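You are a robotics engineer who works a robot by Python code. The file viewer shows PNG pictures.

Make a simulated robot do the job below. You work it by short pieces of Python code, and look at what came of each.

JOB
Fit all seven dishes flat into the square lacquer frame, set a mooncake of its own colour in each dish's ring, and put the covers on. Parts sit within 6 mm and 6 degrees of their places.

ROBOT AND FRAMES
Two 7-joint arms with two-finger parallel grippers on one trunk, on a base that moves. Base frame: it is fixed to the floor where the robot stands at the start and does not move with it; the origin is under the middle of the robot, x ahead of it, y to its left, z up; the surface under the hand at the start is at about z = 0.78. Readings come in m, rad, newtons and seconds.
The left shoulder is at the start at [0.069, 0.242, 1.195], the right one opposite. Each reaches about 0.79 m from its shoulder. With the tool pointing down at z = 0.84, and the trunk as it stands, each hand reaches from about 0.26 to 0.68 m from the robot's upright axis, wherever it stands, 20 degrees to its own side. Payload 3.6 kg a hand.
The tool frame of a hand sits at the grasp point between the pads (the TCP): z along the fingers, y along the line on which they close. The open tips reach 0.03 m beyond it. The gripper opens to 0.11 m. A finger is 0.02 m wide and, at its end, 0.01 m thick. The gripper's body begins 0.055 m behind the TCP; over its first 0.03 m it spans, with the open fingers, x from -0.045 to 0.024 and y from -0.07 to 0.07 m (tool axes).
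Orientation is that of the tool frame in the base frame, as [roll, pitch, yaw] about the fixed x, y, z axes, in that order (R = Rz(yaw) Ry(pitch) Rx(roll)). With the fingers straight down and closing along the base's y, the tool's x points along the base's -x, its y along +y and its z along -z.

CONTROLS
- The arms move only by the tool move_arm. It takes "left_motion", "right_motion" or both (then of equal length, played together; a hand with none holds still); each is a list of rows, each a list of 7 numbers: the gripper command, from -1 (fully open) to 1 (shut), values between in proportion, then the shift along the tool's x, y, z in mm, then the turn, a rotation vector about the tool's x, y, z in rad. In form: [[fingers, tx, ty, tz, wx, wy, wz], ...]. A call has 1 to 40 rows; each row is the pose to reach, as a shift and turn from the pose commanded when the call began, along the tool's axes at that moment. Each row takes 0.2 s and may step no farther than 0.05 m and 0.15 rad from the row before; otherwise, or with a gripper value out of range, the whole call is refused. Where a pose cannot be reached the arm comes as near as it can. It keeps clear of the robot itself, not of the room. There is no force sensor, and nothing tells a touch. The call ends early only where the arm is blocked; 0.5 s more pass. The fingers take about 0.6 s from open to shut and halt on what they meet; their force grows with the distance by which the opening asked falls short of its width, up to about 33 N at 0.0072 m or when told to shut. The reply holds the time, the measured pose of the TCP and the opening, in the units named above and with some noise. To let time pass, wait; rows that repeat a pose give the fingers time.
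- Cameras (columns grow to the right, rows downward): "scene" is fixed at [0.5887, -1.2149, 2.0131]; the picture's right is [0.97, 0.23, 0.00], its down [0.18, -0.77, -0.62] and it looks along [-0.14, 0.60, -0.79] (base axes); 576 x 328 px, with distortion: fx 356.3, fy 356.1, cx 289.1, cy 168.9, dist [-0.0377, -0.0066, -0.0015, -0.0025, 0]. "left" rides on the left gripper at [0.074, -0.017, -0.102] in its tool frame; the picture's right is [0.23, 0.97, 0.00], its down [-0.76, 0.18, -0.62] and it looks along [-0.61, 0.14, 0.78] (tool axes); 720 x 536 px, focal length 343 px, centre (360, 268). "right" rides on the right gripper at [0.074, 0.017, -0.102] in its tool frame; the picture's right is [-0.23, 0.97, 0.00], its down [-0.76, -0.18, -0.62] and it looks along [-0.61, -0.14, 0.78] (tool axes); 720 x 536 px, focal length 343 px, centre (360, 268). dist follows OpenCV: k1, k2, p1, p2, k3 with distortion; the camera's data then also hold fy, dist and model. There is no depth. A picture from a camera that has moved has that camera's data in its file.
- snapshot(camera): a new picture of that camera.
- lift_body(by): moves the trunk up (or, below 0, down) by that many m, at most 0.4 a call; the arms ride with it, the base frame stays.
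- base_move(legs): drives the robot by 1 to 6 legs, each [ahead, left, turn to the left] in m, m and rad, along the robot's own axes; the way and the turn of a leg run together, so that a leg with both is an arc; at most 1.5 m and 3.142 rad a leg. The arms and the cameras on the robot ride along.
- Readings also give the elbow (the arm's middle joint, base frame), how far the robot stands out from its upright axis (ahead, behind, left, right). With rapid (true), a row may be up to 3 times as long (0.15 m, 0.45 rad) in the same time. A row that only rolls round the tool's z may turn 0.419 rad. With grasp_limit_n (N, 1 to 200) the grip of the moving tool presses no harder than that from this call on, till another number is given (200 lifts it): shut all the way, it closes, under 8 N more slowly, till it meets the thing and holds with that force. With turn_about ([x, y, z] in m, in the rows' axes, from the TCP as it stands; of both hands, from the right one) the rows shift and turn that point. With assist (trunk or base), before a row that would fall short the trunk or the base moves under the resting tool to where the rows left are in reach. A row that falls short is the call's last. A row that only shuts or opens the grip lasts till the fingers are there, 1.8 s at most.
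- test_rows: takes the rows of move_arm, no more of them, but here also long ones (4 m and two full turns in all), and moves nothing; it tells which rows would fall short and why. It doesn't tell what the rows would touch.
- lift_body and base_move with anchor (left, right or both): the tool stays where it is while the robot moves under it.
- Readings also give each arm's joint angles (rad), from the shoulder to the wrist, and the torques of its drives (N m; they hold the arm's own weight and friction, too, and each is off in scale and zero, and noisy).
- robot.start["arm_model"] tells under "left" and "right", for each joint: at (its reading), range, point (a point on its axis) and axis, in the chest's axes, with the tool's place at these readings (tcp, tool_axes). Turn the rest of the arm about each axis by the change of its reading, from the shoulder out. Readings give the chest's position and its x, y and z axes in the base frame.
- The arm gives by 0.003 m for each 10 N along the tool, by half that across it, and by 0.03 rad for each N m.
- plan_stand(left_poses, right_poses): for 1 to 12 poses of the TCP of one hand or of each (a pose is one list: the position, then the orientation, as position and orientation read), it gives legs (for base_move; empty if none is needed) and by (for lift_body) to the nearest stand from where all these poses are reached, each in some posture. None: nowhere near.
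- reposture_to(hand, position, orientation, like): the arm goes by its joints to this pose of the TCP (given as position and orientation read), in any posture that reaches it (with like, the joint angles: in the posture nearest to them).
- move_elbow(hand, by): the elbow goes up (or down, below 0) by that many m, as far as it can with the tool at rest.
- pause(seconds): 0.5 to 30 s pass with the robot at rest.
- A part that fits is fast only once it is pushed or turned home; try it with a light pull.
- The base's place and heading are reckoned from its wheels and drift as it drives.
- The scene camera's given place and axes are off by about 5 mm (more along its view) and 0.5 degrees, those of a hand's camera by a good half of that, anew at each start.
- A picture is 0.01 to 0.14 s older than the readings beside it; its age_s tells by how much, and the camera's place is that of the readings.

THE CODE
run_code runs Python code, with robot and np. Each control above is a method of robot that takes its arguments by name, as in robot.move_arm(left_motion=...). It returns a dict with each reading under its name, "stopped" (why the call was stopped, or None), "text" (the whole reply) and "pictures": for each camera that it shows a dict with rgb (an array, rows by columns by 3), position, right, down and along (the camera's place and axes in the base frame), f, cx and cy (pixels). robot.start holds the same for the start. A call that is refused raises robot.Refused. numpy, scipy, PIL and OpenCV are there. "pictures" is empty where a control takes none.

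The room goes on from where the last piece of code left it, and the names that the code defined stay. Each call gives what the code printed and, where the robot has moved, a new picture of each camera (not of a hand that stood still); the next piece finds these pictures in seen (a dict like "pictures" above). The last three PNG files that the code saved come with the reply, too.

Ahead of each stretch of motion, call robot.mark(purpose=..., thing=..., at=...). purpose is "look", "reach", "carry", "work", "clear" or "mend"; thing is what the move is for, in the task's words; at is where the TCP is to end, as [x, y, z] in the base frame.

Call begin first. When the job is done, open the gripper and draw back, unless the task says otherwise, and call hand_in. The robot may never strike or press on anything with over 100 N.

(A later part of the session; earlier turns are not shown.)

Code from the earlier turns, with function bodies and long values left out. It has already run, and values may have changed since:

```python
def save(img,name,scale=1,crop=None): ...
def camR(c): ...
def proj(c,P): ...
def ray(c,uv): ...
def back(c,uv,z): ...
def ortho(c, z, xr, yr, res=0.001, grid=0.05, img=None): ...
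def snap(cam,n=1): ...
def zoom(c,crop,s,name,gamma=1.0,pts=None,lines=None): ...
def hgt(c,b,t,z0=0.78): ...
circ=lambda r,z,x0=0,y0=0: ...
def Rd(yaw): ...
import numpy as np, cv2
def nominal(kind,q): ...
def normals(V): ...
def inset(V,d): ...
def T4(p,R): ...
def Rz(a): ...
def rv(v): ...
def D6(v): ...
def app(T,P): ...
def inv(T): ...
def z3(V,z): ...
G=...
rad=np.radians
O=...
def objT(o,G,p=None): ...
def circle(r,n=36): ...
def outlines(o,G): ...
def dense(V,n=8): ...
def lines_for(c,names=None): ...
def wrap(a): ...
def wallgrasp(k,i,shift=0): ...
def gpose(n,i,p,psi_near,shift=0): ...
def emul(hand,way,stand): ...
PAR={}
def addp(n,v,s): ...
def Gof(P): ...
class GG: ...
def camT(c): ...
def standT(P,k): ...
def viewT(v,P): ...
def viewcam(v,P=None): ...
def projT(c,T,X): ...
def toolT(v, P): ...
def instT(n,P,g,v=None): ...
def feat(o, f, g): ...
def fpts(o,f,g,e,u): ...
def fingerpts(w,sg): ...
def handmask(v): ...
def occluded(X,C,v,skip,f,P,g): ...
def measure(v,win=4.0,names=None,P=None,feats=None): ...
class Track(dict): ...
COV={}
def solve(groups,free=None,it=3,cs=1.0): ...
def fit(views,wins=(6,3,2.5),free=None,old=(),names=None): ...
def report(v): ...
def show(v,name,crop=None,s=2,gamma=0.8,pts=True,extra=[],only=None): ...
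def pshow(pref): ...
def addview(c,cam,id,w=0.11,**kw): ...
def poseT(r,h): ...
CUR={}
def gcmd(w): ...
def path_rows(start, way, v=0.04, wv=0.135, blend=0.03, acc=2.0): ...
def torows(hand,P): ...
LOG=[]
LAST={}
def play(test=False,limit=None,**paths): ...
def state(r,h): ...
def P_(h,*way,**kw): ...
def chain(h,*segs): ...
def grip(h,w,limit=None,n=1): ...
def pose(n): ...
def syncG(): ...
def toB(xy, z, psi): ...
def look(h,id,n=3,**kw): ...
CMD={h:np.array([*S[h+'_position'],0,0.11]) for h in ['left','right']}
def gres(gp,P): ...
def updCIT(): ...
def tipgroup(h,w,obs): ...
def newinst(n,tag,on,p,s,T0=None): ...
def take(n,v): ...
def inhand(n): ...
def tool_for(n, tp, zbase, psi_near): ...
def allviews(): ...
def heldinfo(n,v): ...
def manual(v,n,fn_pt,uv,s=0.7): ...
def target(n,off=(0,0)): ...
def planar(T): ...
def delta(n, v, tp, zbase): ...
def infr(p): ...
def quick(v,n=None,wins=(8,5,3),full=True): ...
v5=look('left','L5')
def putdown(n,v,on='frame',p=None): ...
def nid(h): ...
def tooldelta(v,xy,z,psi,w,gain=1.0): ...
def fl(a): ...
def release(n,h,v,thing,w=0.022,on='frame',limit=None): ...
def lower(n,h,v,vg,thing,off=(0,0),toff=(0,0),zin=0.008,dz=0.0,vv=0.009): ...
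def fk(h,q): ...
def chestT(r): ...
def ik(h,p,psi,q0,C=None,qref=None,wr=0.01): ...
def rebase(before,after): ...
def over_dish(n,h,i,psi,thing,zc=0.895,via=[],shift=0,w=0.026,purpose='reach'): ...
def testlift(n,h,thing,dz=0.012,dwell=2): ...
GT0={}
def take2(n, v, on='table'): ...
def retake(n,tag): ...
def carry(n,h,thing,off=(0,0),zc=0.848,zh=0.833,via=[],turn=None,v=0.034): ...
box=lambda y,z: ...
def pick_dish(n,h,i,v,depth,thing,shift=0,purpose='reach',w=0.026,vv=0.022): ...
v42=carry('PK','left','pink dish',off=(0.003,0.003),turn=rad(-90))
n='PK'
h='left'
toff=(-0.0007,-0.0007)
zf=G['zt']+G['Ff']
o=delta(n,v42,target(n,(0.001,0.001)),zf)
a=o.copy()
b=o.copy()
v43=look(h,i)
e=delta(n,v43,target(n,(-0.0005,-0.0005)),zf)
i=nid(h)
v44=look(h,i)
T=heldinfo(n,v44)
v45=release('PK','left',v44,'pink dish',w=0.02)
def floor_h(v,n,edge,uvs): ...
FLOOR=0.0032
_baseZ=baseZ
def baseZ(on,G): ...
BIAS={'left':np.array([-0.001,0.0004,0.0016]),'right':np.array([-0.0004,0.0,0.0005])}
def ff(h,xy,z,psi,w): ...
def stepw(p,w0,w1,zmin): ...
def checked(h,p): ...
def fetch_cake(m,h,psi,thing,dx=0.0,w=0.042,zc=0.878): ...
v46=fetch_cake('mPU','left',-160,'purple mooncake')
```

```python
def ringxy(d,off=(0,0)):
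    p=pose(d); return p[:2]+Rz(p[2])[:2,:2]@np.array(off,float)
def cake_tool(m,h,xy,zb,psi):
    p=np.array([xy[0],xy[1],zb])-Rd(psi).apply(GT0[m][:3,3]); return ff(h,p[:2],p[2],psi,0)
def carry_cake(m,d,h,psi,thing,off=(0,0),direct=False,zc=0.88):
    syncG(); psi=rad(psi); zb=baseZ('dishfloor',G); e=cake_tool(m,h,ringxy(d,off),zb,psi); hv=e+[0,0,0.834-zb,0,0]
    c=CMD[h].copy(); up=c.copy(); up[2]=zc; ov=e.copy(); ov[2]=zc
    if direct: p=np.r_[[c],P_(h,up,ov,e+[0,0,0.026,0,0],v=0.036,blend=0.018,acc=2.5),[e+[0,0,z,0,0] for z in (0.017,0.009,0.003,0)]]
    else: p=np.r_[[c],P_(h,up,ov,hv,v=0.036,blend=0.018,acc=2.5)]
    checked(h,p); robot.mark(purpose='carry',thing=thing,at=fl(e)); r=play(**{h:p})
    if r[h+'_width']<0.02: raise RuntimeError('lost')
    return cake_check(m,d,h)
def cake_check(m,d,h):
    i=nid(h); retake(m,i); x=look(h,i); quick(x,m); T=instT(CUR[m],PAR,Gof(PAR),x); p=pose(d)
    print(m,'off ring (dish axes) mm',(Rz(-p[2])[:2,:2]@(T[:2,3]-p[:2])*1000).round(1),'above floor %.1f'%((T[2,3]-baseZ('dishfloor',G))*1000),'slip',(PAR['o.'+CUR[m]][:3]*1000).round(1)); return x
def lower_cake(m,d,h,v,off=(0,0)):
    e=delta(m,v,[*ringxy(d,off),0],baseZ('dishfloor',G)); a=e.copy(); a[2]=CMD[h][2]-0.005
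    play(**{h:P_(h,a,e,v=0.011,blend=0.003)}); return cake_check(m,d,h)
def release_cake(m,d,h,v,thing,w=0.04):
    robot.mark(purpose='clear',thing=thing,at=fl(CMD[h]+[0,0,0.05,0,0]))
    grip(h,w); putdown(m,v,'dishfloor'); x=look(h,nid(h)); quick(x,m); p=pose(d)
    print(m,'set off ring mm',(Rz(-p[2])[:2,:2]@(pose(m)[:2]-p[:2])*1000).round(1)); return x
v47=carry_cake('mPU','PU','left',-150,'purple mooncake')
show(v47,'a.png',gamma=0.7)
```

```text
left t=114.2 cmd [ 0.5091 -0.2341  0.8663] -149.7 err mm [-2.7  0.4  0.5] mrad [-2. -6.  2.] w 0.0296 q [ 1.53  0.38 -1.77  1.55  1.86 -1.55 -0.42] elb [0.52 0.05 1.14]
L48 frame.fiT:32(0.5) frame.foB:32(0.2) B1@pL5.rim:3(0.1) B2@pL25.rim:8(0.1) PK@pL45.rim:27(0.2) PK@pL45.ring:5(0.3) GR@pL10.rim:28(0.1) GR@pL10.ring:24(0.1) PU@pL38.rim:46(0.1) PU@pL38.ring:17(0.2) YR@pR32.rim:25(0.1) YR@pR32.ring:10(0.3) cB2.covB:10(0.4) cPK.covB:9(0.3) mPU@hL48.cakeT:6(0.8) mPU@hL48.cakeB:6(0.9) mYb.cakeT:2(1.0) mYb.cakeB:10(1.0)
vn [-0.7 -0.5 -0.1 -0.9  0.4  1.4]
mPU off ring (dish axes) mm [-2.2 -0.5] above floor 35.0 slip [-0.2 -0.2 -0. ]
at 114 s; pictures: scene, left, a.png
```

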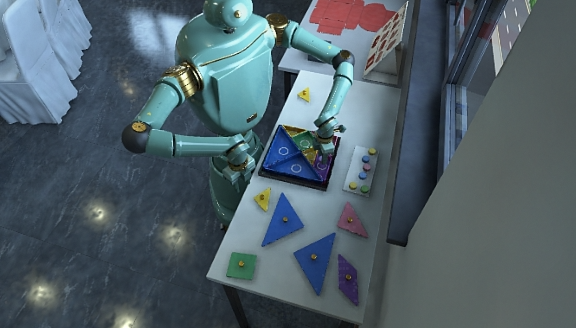

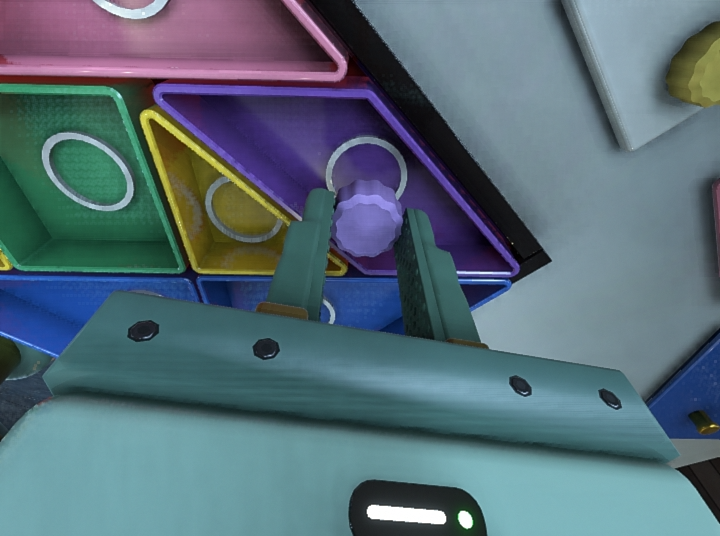

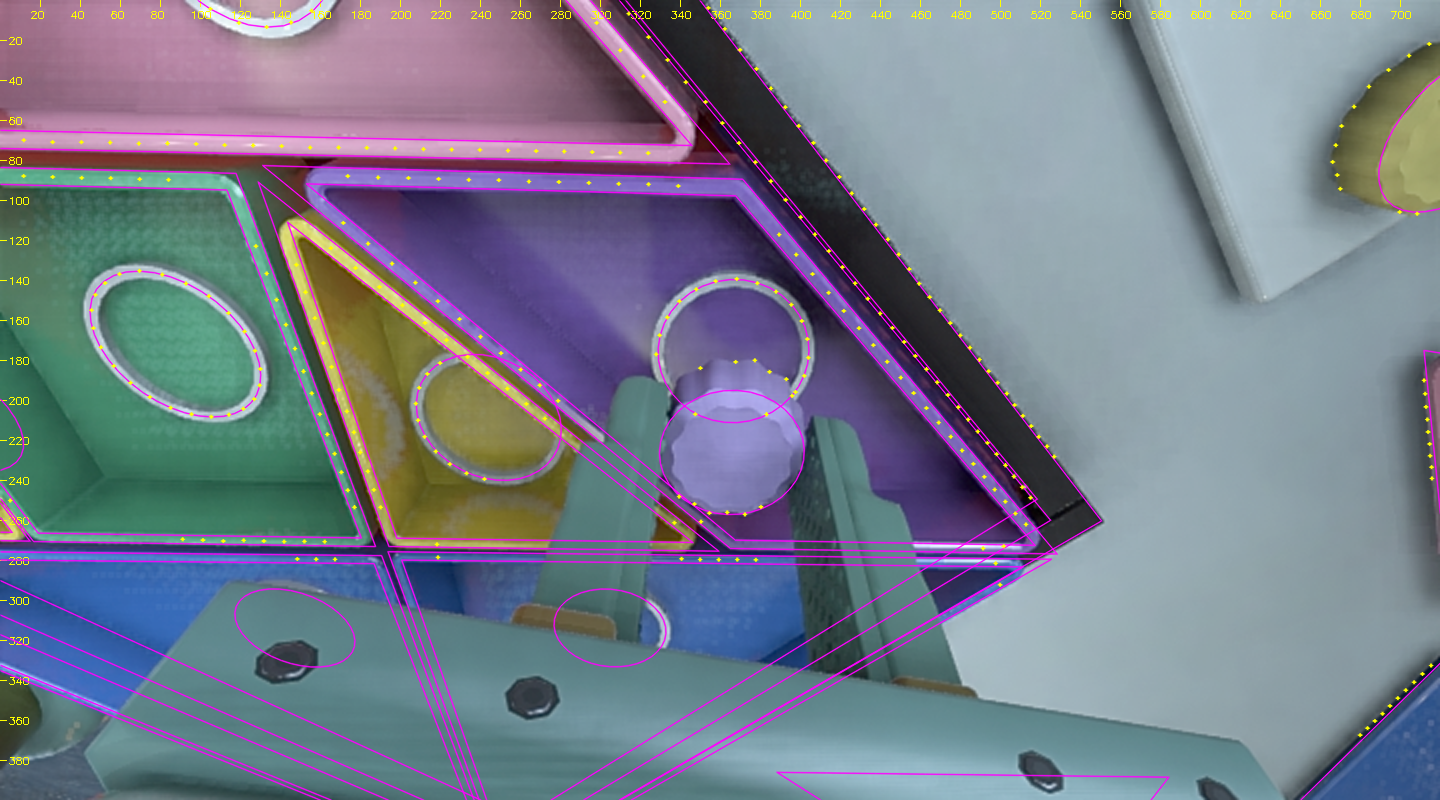

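```python
v48=lower_cake('mPU','PU','left',v47)
T=instT(CUR['mPU'],PAR,Gof(PAR),v48); assert np.linalg.norm(T[:2,3]-ringxy('PU'))<0.0022 and abs(T[2,3]-baseZ('dishfloor',G))<0.0022
v49=release_cake('mPU','PU','left',v48,'purple mooncake',w=0.038)
show(v48,'a.png',(250,120,490,300),5,gamma=0.7);zoom(v49['c'],(250,120,490,300),5,'b.png',0.7)
```

```text
shift mm [  2.2   0.4 -35.1] turn deg 0.00
left t=115.5 cmd [ 0.5113 -0.2337  0.8313] -149.7 err mm [-1.4  0.   0.4] mrad [-3. -4. -0.] w 0.0296 q [ 1.46  0.36 -1.78  1.48  1.78 -1.49 -0.48] elb [0.52 0.04 1.12]
L49 frame.fiT:33(0.7) frame.foB:33(0.7) PK@pL45.rim:23(0.1) PK@pL45.ring:7(0.9) GR@pL10.rim:11(0.1) GR@pL10.ring:18(0.2) PU@pL38.rim:44(0.2) PU@pL38.ring:7(0.5) YR@pR32.rim:19(0.1) YR@pR32.ring:8(0.3) mPU@hL49.cakeT:6(0.6) mPU@hL49.cakeB:7(0.5)
vn [-0.5  0.2  0.1  0.7 -0.1  1.3]
mPU off ring (dish axes) mm [2.  0.8] above floor 1.1 slip [0.5 0.4 0.1]
left t=116.4 cmd [ 0.5113 -0.2337  0.8313] -149.7 err mm [-1.   0.4  0.3] mrad [-3. -4. -0.] w 0.038 q [ 1.45  0.36 -1.78  1.48  1.78 -1.49 -0.48] elb [0.52 0.04 1.12]
L50 frame.fiT:33(0.8) frame.foB:33(0.7) PK@pL45.rim:23(0.3) PK@pL45.ring:7(0.9) GR@pL10.rim:11(0.1) GR@pL10.ring:19(0.1) PU@pL38.rim:40(0.2) PU@pL38.ring:7(0.6) YR@pR32.rim:19(0.1) YR@pR32.ring:7(0.2) mPU@pL49.cakeT:8(0.6) mPU@pL49.cakeB:9(0.8)
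vn [-0.5  0.1  0.   0.8 -0.1  0.7]
mPU set off ring mm [1.4 1.3]
at 116 s; pictures: scene, left, a.png, b.png
```

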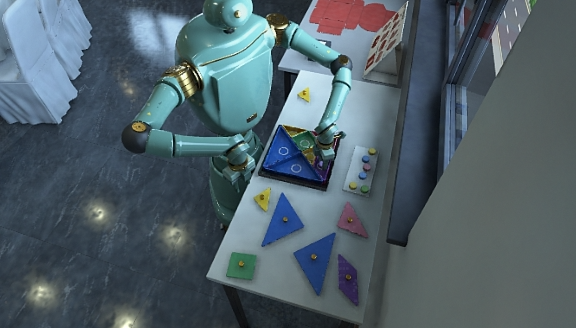

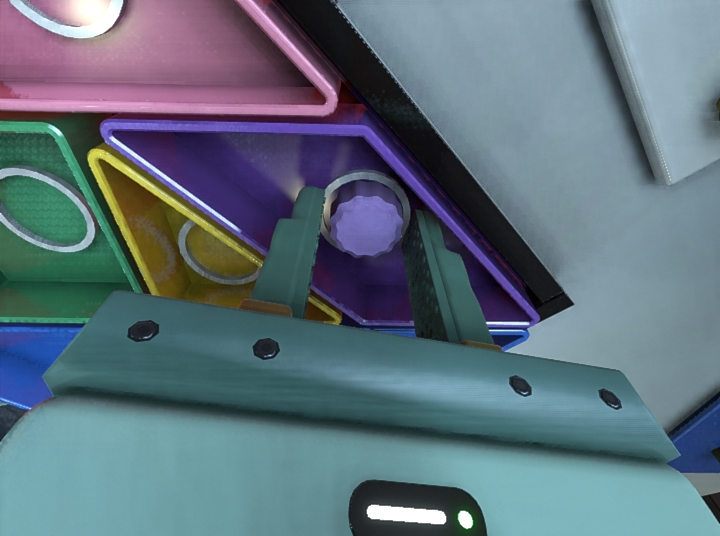

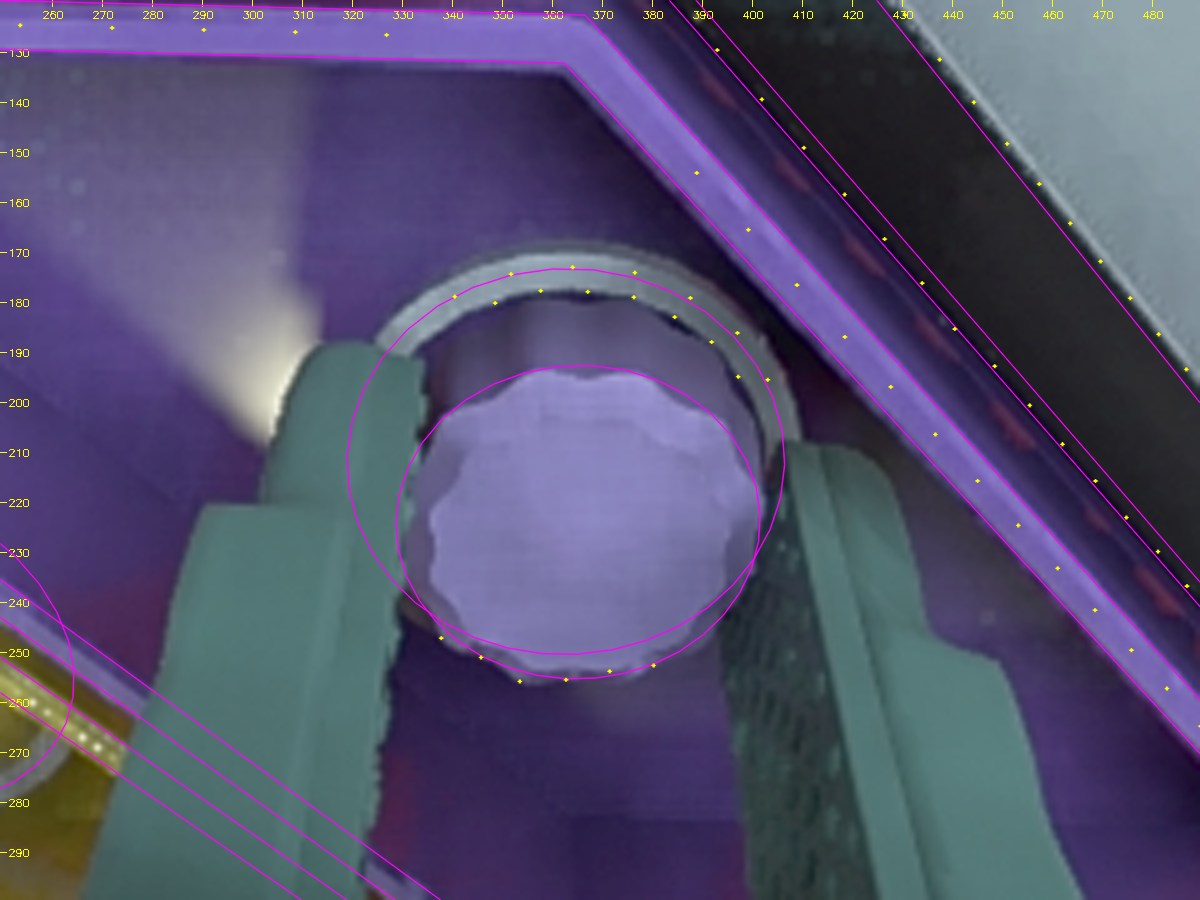

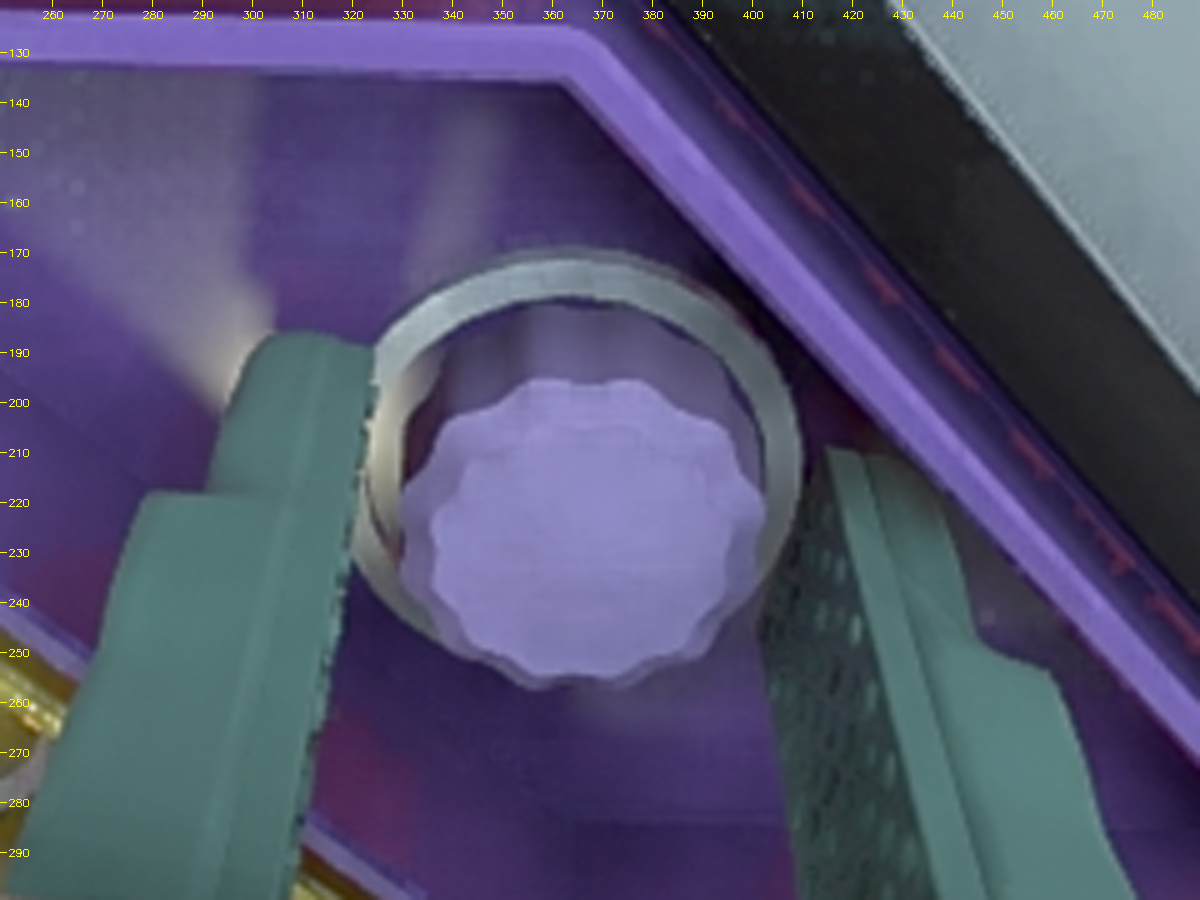

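```python
v50=fetch_cake('mYa','left',-93,'yellow mooncake',dx=-0.007)
show(v50,'a.png',(200,100,560,360),4,gamma=0.7)
assert -0.0085<GT0['mYa'][0,3]<-0.004
v51=carry_cake('mYa','YL','left',np.degrees(pose('YL')[2]),'yellow mooncake',off=(-0.001,0))
def finger_clear(v,d,w):
    T=inv(instT(CUR[d],PAR,Gof(PAR)))@toolT(v,PAR); X=app(T,np.array([[x,s*(w/2+0.0104),0.02] for x in(-.0103,.0103) for s in(-1,1)]))
    V=inset(nominal(O[d]['k'],G['q']),G['d']+0.0015); N=normals(V); return (-((X[:,None,:2]-V[None])*N[None]).sum(2).max(0)*1000).round(1)
print('finger clearance to walls',finger_clear(v51,'YL',0.034))
show(v51,'b.png',gamma=0.7)
```

```text
left t=119.6 cmd [ 0.7125 -0.0939  0.8246] -92.7 err mm [-1.5 -0.6  1.6] mrad [ 6. -5.  1.] w 0.0419 q [ 1.44  0.56 -1.72  0.93  1.96 -1.42 -0.29] elb [0.53 0.1  1.12]
left t=120.9 cmd [ 0.7125 -0.0939  0.8246] -92.7 err mm [-1.   2.4  0.2] mrad [ 6. -5.  1.] w 0.03 q [ 1.44  0.56 -1.72  0.94  1.96 -1.43 -0.28] elb [0.53 0.1  1.12]
L51 frame.foB:19(0.1) mYa@gL51.cakeT:6(0.7) mYa@gL51.cakeB:7(0.7)
vn [-0.   0.  -0.1  0.2  0.1 -0.1]
in hand [-0.0075 -0.      0.035 ]
left t=124.2 cmd [ 0.3476 -0.0768  0.8673] -92.5 err mm [-2.6  0.9 -0.1] mrad [ 1. -3. -2.] w 0.0299 q [ 1.55  0.65 -2.03  2.42  1.52 -1.57  1.24] elb [0.53 0.13 1.14]
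L52 frame.fiT:50(0.5) frame.foT:23(0.3) frame.foB:54(0.2) B1@pL5.rim:25(0.4) PK@pL45.rim:58(0.2) PK@pL45.ring:24(0.4) GR@pL10.rim:25(0.1) GR@pL10.ring:3(0.4) PU@pL38.rim:8(0.1) YL@pL15.rim:27(0.3) YL@pL15.ring:6(0.1) YR@pR32.rim:3(0.4) mYa@hL52.cakeT:5(1.0) mYa@hL52.cakeB:7(1.4) mPK.cakeB:4(0.3)
vn [ 0.2  0.4  0.1 -0.  -0.2  1.4]
mYa off ring (dish axes) mm [1.1 0.3] above floor 34.7 slip [-0.  -0.1  0.1]
finger clearance to walls [1.5 7.  2. ]
at 124 s; pictures: scene, left, a.png, b.png
```

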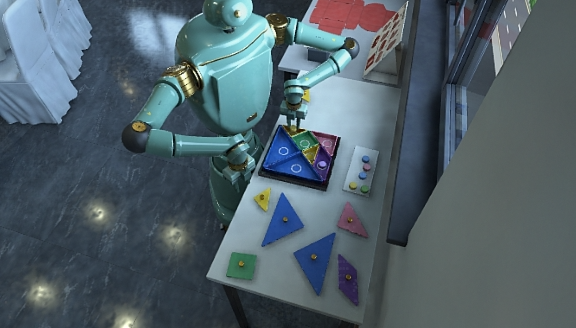

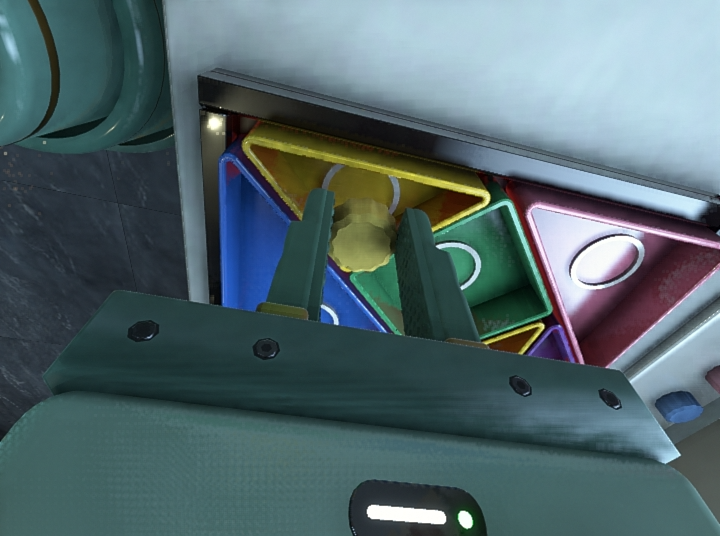

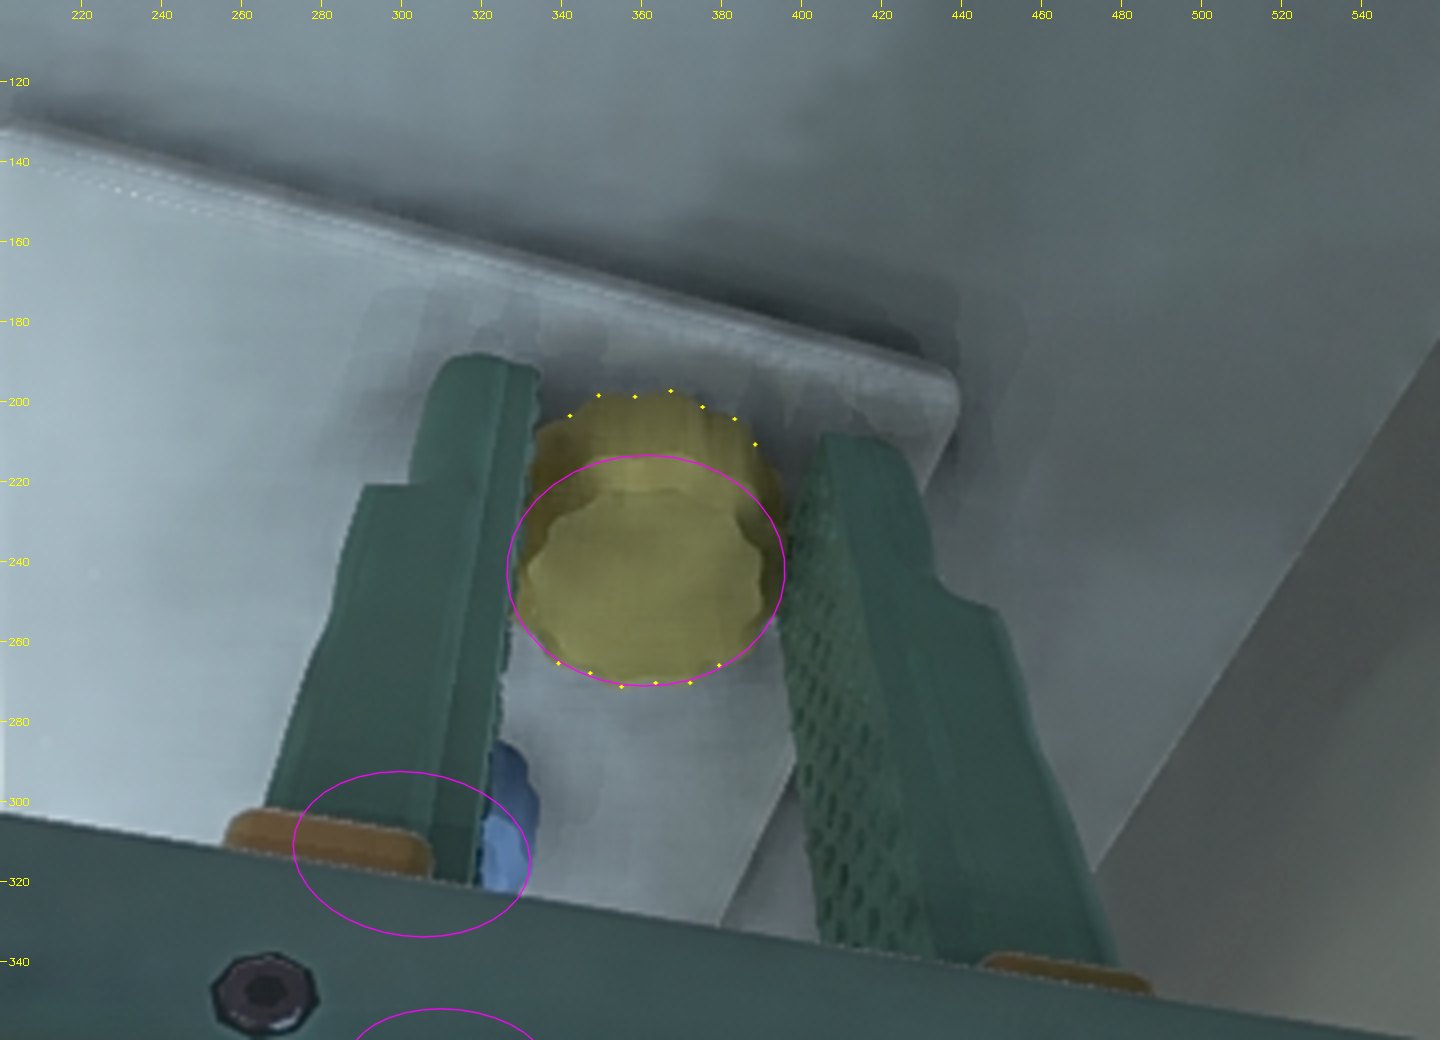

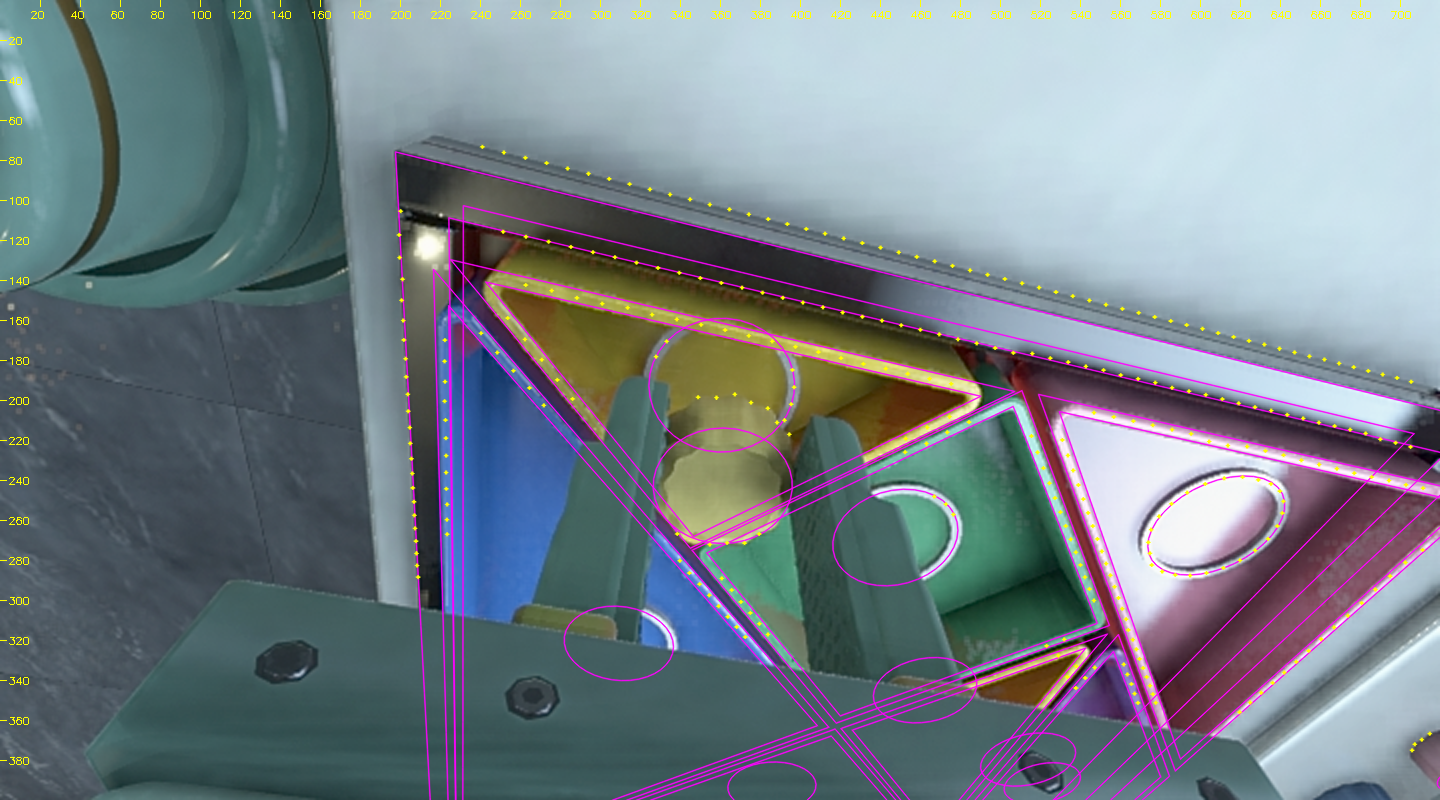

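```python
def lower_cake(m,d,h,v,off=(0,0),gain=0.65):
    e=delta(m,v,[*ringxy(d,off),0],baseZ('dishfloor',G)); e[:2]=CMD[h][:2]+(e[:2]-CMD[h][:2])*gain; a=e.copy(); a[2]=CMD[h][2]-0.005
    play(**{h:P_(h,a,e,v=0.011,blend=0.003)}); x=cake_check(m,d,h)
    T=instT(CUR[m],PAR,Gof(PAR),x); assert np.linalg.norm(T[:2,3]-ringxy(d))<0.0026 and abs(T[2,3]-baseZ('dishfloor',G))<0.0025
    return x
v52=lower_cake('mYa','YL','left',v51,off=(-0.001,0))
print(finger_clear(v52,'YL',0.0345))
v53=release_cake('mYa','YL','left',v52,'yellow mooncake',w=0.0345)
zoom(v53['c'],(230,120,510,320),5,'a.png',0.7)
```

```text
shift mm [ -0.2   2.1 -34.7] turn deg 0.00
left t=125.5 cmd [ 0.3474 -0.0755  0.8325] -92.5 err mm [-1.9  0.5  1.5] mrad [ 1. -1. -2.] w 0.0299 q [ 1.45  0.64 -2.06  2.35  1.41 -1.54  1.2 ] elb [0.52 0.13 1.12]
L53 frame.fiT:44(0.4) frame.foT:15(0.3) frame.foB:49(0.3) B1@pL5.rim:12(0.3) PK@pL45.rim:31(0.4) PK@pL45.ring:24(0.2) GR@pL10.rim:13(0.1) YL@pL15.rim:20(0.3) mYa@hL53.cakeT:6(0.7)
vn [ 0.7  0.5  0.6 -1.1  1.9 -0.8]
mYa off ring (dish axes) mm [-0.4  0.4] above floor 1.0 slip [-0.2 -0.4  0.1]
[2.4 5.2 3.3]
left t=126.1 cmd [ 0.3474 -0.0755  0.8325] -92.5 err mm [-1.5  1.7  1.1] mrad [ 1. -1. -2.] w 0.0347 q [ 1.45  0.64 -2.06  2.35  1.41 -1.54  1.2 ] elb [0.52 0.13 1.12]
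L54 frame.fiT:44(0.3) frame.foT:15(0.3) frame.foB:49(0.3) B1@pL5.rim:11(0.3) PK@pL45.rim:30(0.3) PK@pL45.ring:24(0.2) GR@pL10.rim:13(0.1) YL@pL15.rim:21(0.3) mYa@pL53.cakeT:8(0.9)
vn [ 0.6  0.4  0.5 -1.1  1.6 -0.6]
mYa set off ring mm [-0.9 -0. ]
at 126 s; pictures: scene, left, a.png
```

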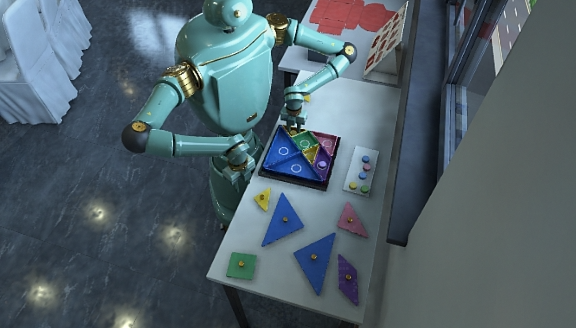

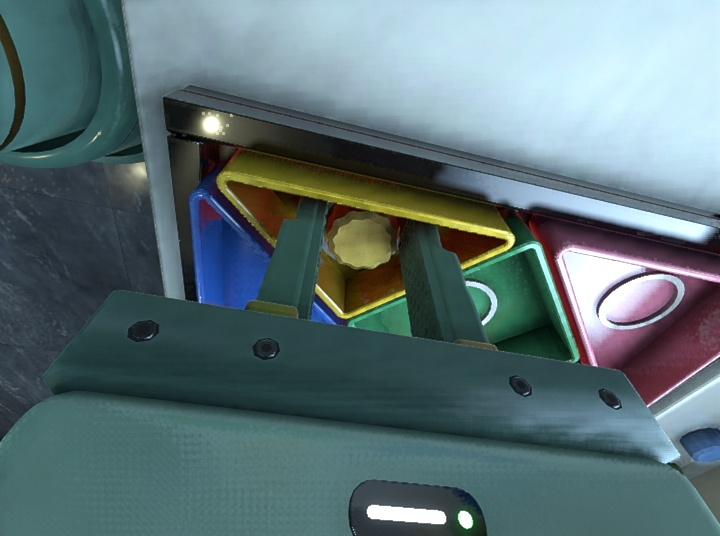

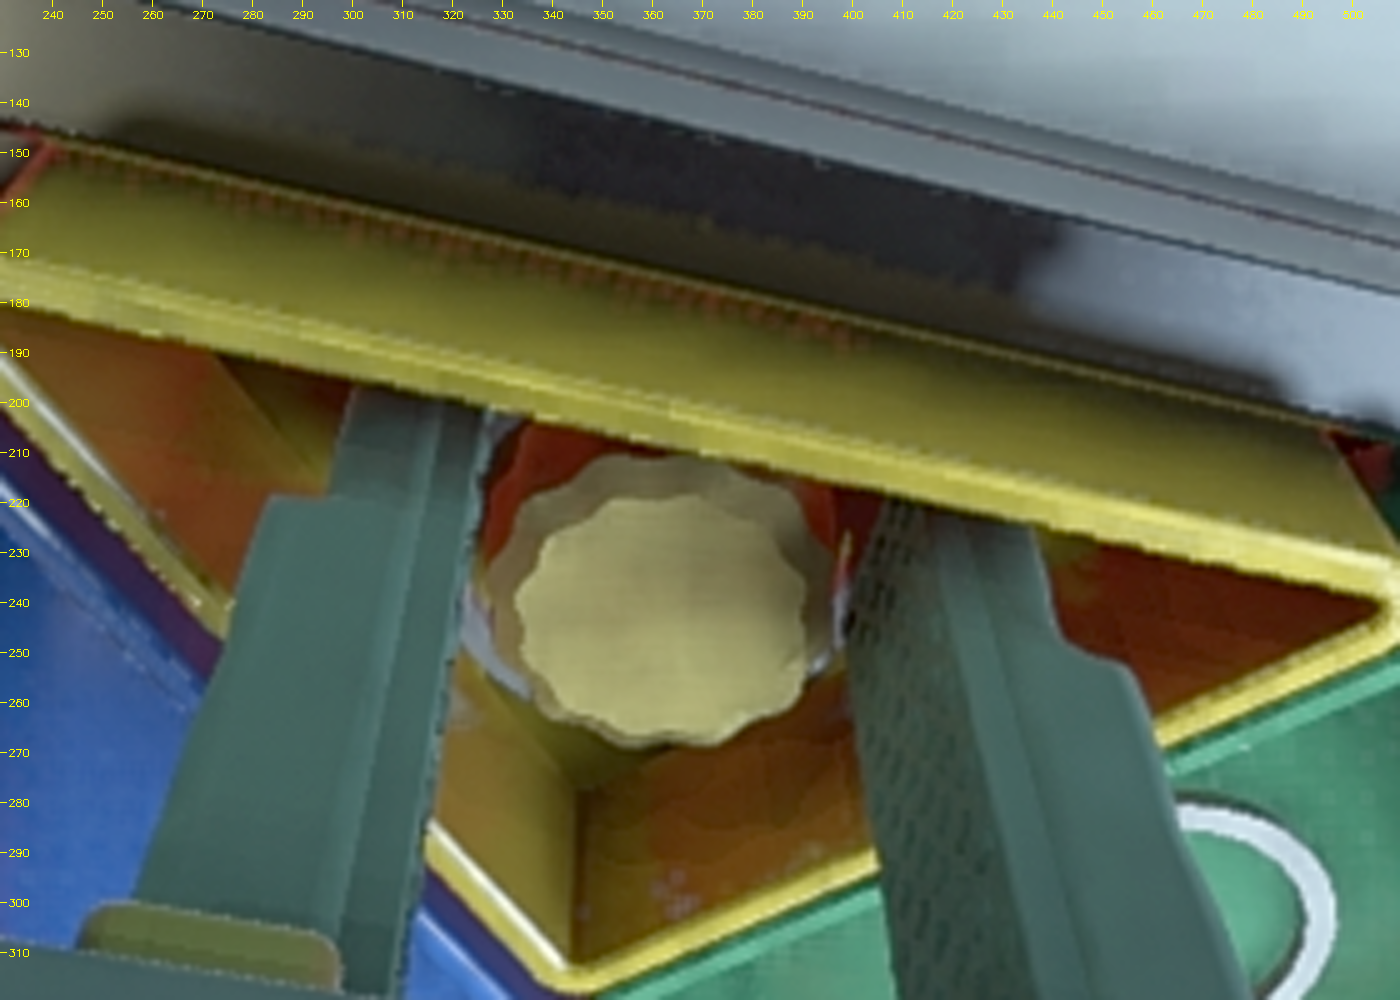

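```python
def rise(h,z=0.862):
    c=CMD[h]; 
    return np.array([c+[0,0,(z-c[2])*f,0,0] for f in (0.2,0.55,1.0)]) if c[2]<z-0.004 else np.zeros((0,5))
def fetch_cake(m,h,psi,thing,dx=0.0,w=0.042,zc=0.882):
    syncG(); psi=rad(psi); xy=pose(m)[:2]-Rd(psi).apply([dx,0,0])[:2]
    e=ff(h,xy,G['zt']+G['tray']+0.0045+0.03,psi,w); R=rise(h); s=R[-1] if len(R) else CMD[h]
    c=s.copy(); c[2]=max(zc,c[2]); ov=e.copy(); ov[2]=zc; md=e.copy(); md[2]+=0.022
    p=np.r_[R,path_rows(s,[c,ov,md],blend=0.02,acc=1.3),[e+[0,0,0.011,0,0],e+[0,0,0.003,0,0],e]]
    p=checked(h,stepw(p,CMD[h][4],w,0.86))
    robot.mark(purpose='reach',thing=thing,at=fl(e)); play(**{h:p})
    grip(h,0.0,limit=8)
    x=look(h,nid(h)); take2(m,x,'tray'); return x
v54=fetch_cake('mBa','left',-90,'blue mooncake')
v55=carry_cake('mBa','B1','left',-90,'blue mooncake')
v56=lower_cake('mBa','B1','left',v55)
v57=release_cake('mBa','B1','left',v56,'blue mooncake',w=0.042)
show(v55,'a.png',gamma=0.7);zoom(v57['c'],(230,120,510,320),5,'b.png',0.7)
```

```text
left t=129.8 cmd [ 0.6892 -0.1515  0.8245] -89.7 err mm [-2.2 -0.1  1.7] mrad [-4.  1. -5.] w 0.0418 q [ 1.44  0.43 -1.71  0.9   1.95 -1.44 -0.14] elb [0.52 0.06 1.12]
left t=131.2 cmd [ 0.6892 -0.1515  0.8245] -89.7 err mm [-1.5  0.1  2.2] mrad [-2.  2. -5.] w 0.0302 q [ 1.44  0.43 -1.71  0.89  1.95 -1.45 -0.14] elb [0.52 0.06 1.11]
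L55 frame.fiT:10(0.1) frame.foB:24(0.2) mBa@gL55.cakeT:6(0.1) mBa@gL55.cakeB:7(0.3) mPK.cakeT:2(0.9) mPK.cakeB:9(0.7)
vn [-0.7 -0.3 -1.   0.7 -1.3 -0.7]
in hand [ 0.0006 -0.0002  0.0348]
left t=134.6 cmd [ 0.3298 -0.1931  0.8672] -89.7 err mm [-1.3 -0.7  1.7] mrad [ 0. -5. -1.] w 0.0302 q [ 1.61  0.25 -1.98  2.08  1.69 -1.48  1.29] elb [0.51 0.01 1.16]
L56 frame.foT:27(0.5) B1@pL5.rim:48(0.4) B1@pL5.ring:15(0.3) B2@pL25.rim:25(0.1) GR@pL10.rim:29(0.3) GR@pL10.ring:24(0.5) PU@pL38.rim:35(0.3) PU@pL38.ring:3(0.1) YL@pL15.rim:2(0.1) YR@pR32.rim:43(0.2) YR@pR32.ring:11(0.4) mPU@pL49.cakeT:13(0.6) mBa@hL56.cakeT:6(0.2) mBa@hL56.cakeB:7(0.3) mYb.cakeB:7(0.6)
vn [ 1.1 -0.3  1.2 -1.   0.3 -1.3]
mBa off ring (dish axes) mm [ 0.7 -1.3] above floor 34.8 slip [ 0.  -0.1  0. ]
shift mm [ -0.7   1.3 -34.8] turn deg 0.00
left t=135.9 cmd [ 0.3293 -0.1922  0.8324] -89.7 err mm [-0.4  2.   1.1] mrad [ 0. -3. -3.] w 0.0302 q [ 1.53  0.25 -2.02  2.02  1.6  -1.45  1.26] elb [0.51 0.01 1.14]
L57 frame.foT:24(0.3) B1@pL5.rim:38(0.2) B1@pL5.ring:7(0.3) B2@pL25.rim:8(0.1) GR@pL10.rim:27(0.6) GR@pL10.ring:24(0.7) PU@pL38.rim:12(0.3) YL@pL15.rim:4(0.5) YR@pR32.rim:30(0.1) YR@pR32.ring:8(0.5) mPU@pL49.cakeT:9(0.7) mBa@hL57.cakeT:6(0.9) mBa@hL57.cakeB:6(0.9)
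vn [ 0.9  0.5  0.3  0.6 -1.1 -1.2]
mBa off ring (dish axes) mm [0.9 1.4] above floor 0.2 slip [0.2 0.7 0.2]
left t=136.5 cmd [ 0.3293 -0.1922  0.8324] -89.7 err mm [-0.8  0.3  0.4] mrad [ 2. -3. -3.] w 0.0423 q [ 1.53  0.24 -2.02  2.02  1.6  -1.45  1.26] elb [0.51 0.01 1.13]
L58 frame.foT:20(0.3) B1@pL5.rim:33(0.2) B1@pL5.ring:11(0.3) B2@pL25.rim:7(0.1) GR@pL10.rim:27(0.8) GR@pL10.ring:24(0.6) PU@pL38.rim:11(0.3) YL@pL15.rim:4(0.3) YR@pR32.rim:28(0.1) YR@pR32.ring:8(0.5) mPU@pL49.cakeT:9(0.6) mBa@pL57.cakeT:9(0.8) mBa@pL57.cakeB:9(0.7)
vn [ 1.3 -0.   0.6  0.7 -0.1 -1.9]
mBa set off ring mm [0.5 1.4]
at 137 s; pictures: scene, left, a.png, b.png
```

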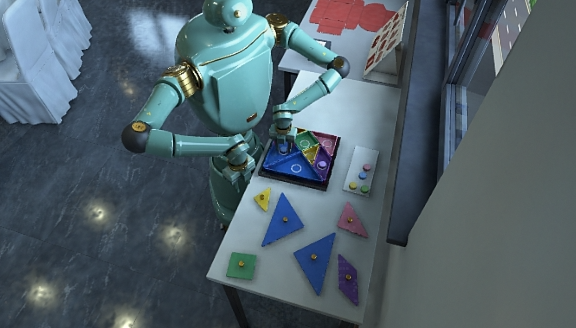

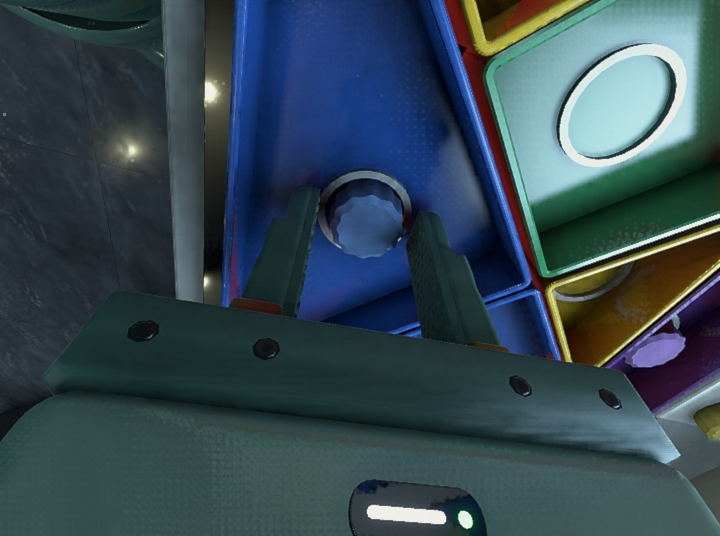

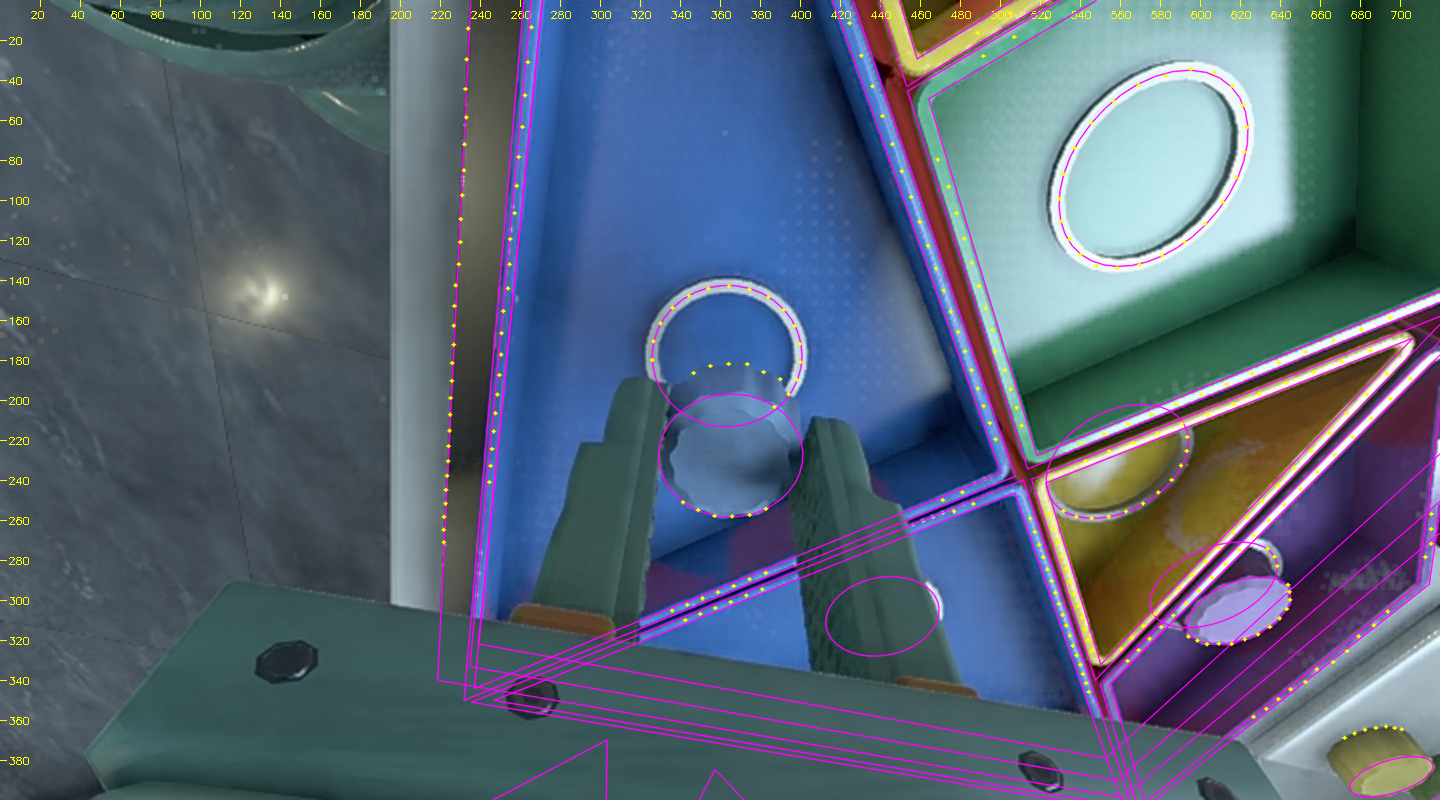

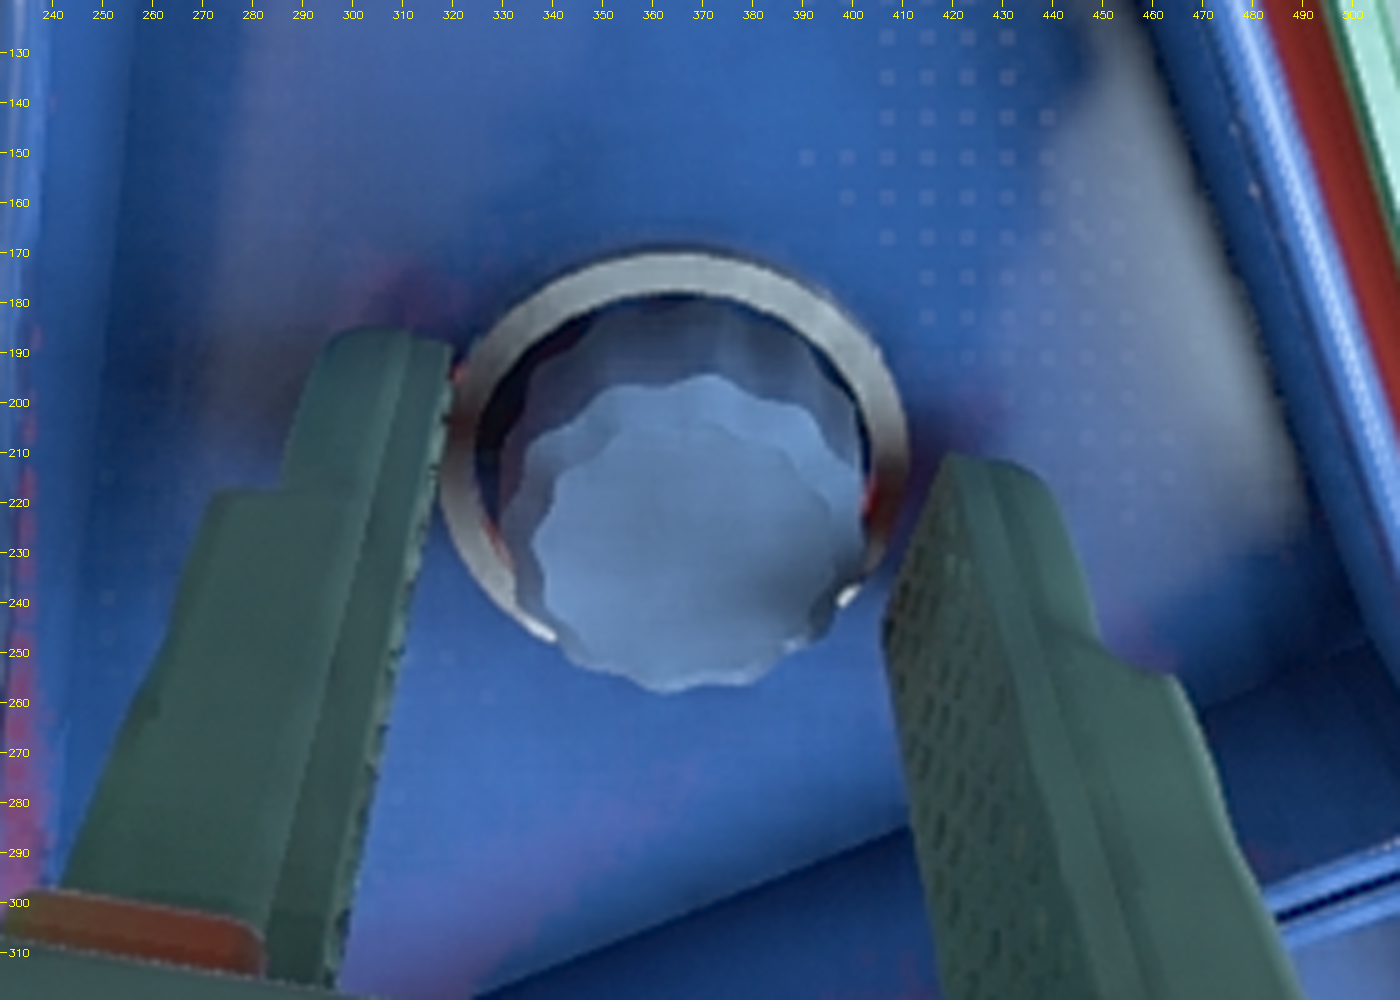

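```python
h='left'; R=rise(h); s=R[-1]; c=s.copy(); c[2]=0.90; wait=[0.615,-0.07,0.93,rad(-120),0.042]
p=checked(h,np.r_[R,path_rows(s,[c,wait],blend=0.03,acc=1.5)])
robot.mark(purpose='clear',thing='blue mooncake',at=fl(wait)); before=play(left=p)
v58=look('left',nid('left')); quick(v58)
robot.mark(purpose='reach',thing='yellow mooncake',at=[0.65,-0.308,0.827])
r=robot.base_move(legs=[[-0.005,-0.225,float(rad(60))]]); LAST['r']=r; LOG.append(r); print(r['text'])
rebase(before,r)
ST=2; addp('st2',PAR['st1'].copy(),np.array([0.015,0.015,0.03,0.0005,0.0005,0.0005]))
v59=look('left',nid('left')); w59=look('right',nid('right'))
show(v59,'a.png',pts=False);show(w59,'b.png',pts=False)
```

```text
left t=139.6 cmd [ 0.615 -0.07   0.93 ] -120.0 err mm [-2.3  1.9  1.9] mrad [ 0. -5. -0.] w 0.0423 q [ 1.7   0.88 -1.8   1.7   2.   -1.59 -0.27] elb [0.52 0.2  1.19]
L59 frame.fiT:57(0.6) frame.foB:72(0.3) PK@pL45.rim:39(0.2) PK@pL45.ring:10(0.6) GR@pL10.rim:18(0.2) GR@pL10.ring:15(0.1) YL@pL15.rim:19(0.1) YL@pL15.ring:2(0.2) mYa@pL53.cakeT:5(0.8) mYa@pL53.cakeB:2(0.9) mPK.cakeT:8(0.3) mPK.cakeB:9(0.2)
vn [-0.7 -1.1  0.3  1.  -0.7 -0.8]
time: 142.7
left_position: [0.3279, 0.2147, 0.9306]
left_orientation: [3.137, -0.001, 2.1]
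left_width: 0.0423
left_joint angles: [1.695, 0.883, -1.801, 1.707, 1.998, -1.592, -0.269]
left_joint torques: [12.31, -0.89, 6.4, -0.46, 0.11, -0.03, -0.09]
left_elbow: [0.0524, 0.2705, 1.1919]
right_position: [0.5201, -0.3162, 0.9489]
right_orientation: [3.139, 0.002, -2.614]
right_width: 0.0427
right_joint angles: [2.04, 1.035, -2.182, 2.149, 1.951, -1.433, 1.475]
right_joint torques: [11.95, -0.97, 5.92, 1.33, -0.18, 0.04, -0.01]
right_elbow: [0.4988, -0.5841, 1.2401]
trunk travel left (down, up): [-0.315, 0.448]
robot x, y, heading: [0.0355, -0.2836, 0.53]
stands out: [0.556, 0.321, 0.537, 0.572]
chest position: [0.0789, -0.2525, 1.2026]
chest axes: [[0.8563, 0.4986, -0.1349], [-0.5032, 0.8642, -0.0003], [0.1164, 0.0682, 0.9909]]
left t=142.7 cmd [0.3305 0.2154 0.93  ] -59.8 err mm [-2.6 -0.7  0.6] mrad [ 3. -3.  3.] w 0.0423 q [ 1.7   0.88 -1.8   1.71  2.   -1.59 -0.27] elb [0.05 0.27 1.19]
right t=142.7 cmd [ 0.5218 -0.3152  0.95  ] 30.2 err mm [-1.7 -1.  -1.1] mrad [ 3. -0.  1.] w 0.0427 q [ 2.04  1.03 -2.18  2.15  1.95 -1.43  1.48] elb [ 0.5  -0.58  1.24]
1.0499513392346378 [-0.03628816 -0.28320266  0.        ]
at 143 s; pictures: scene, right, left, a.png, b.png
```

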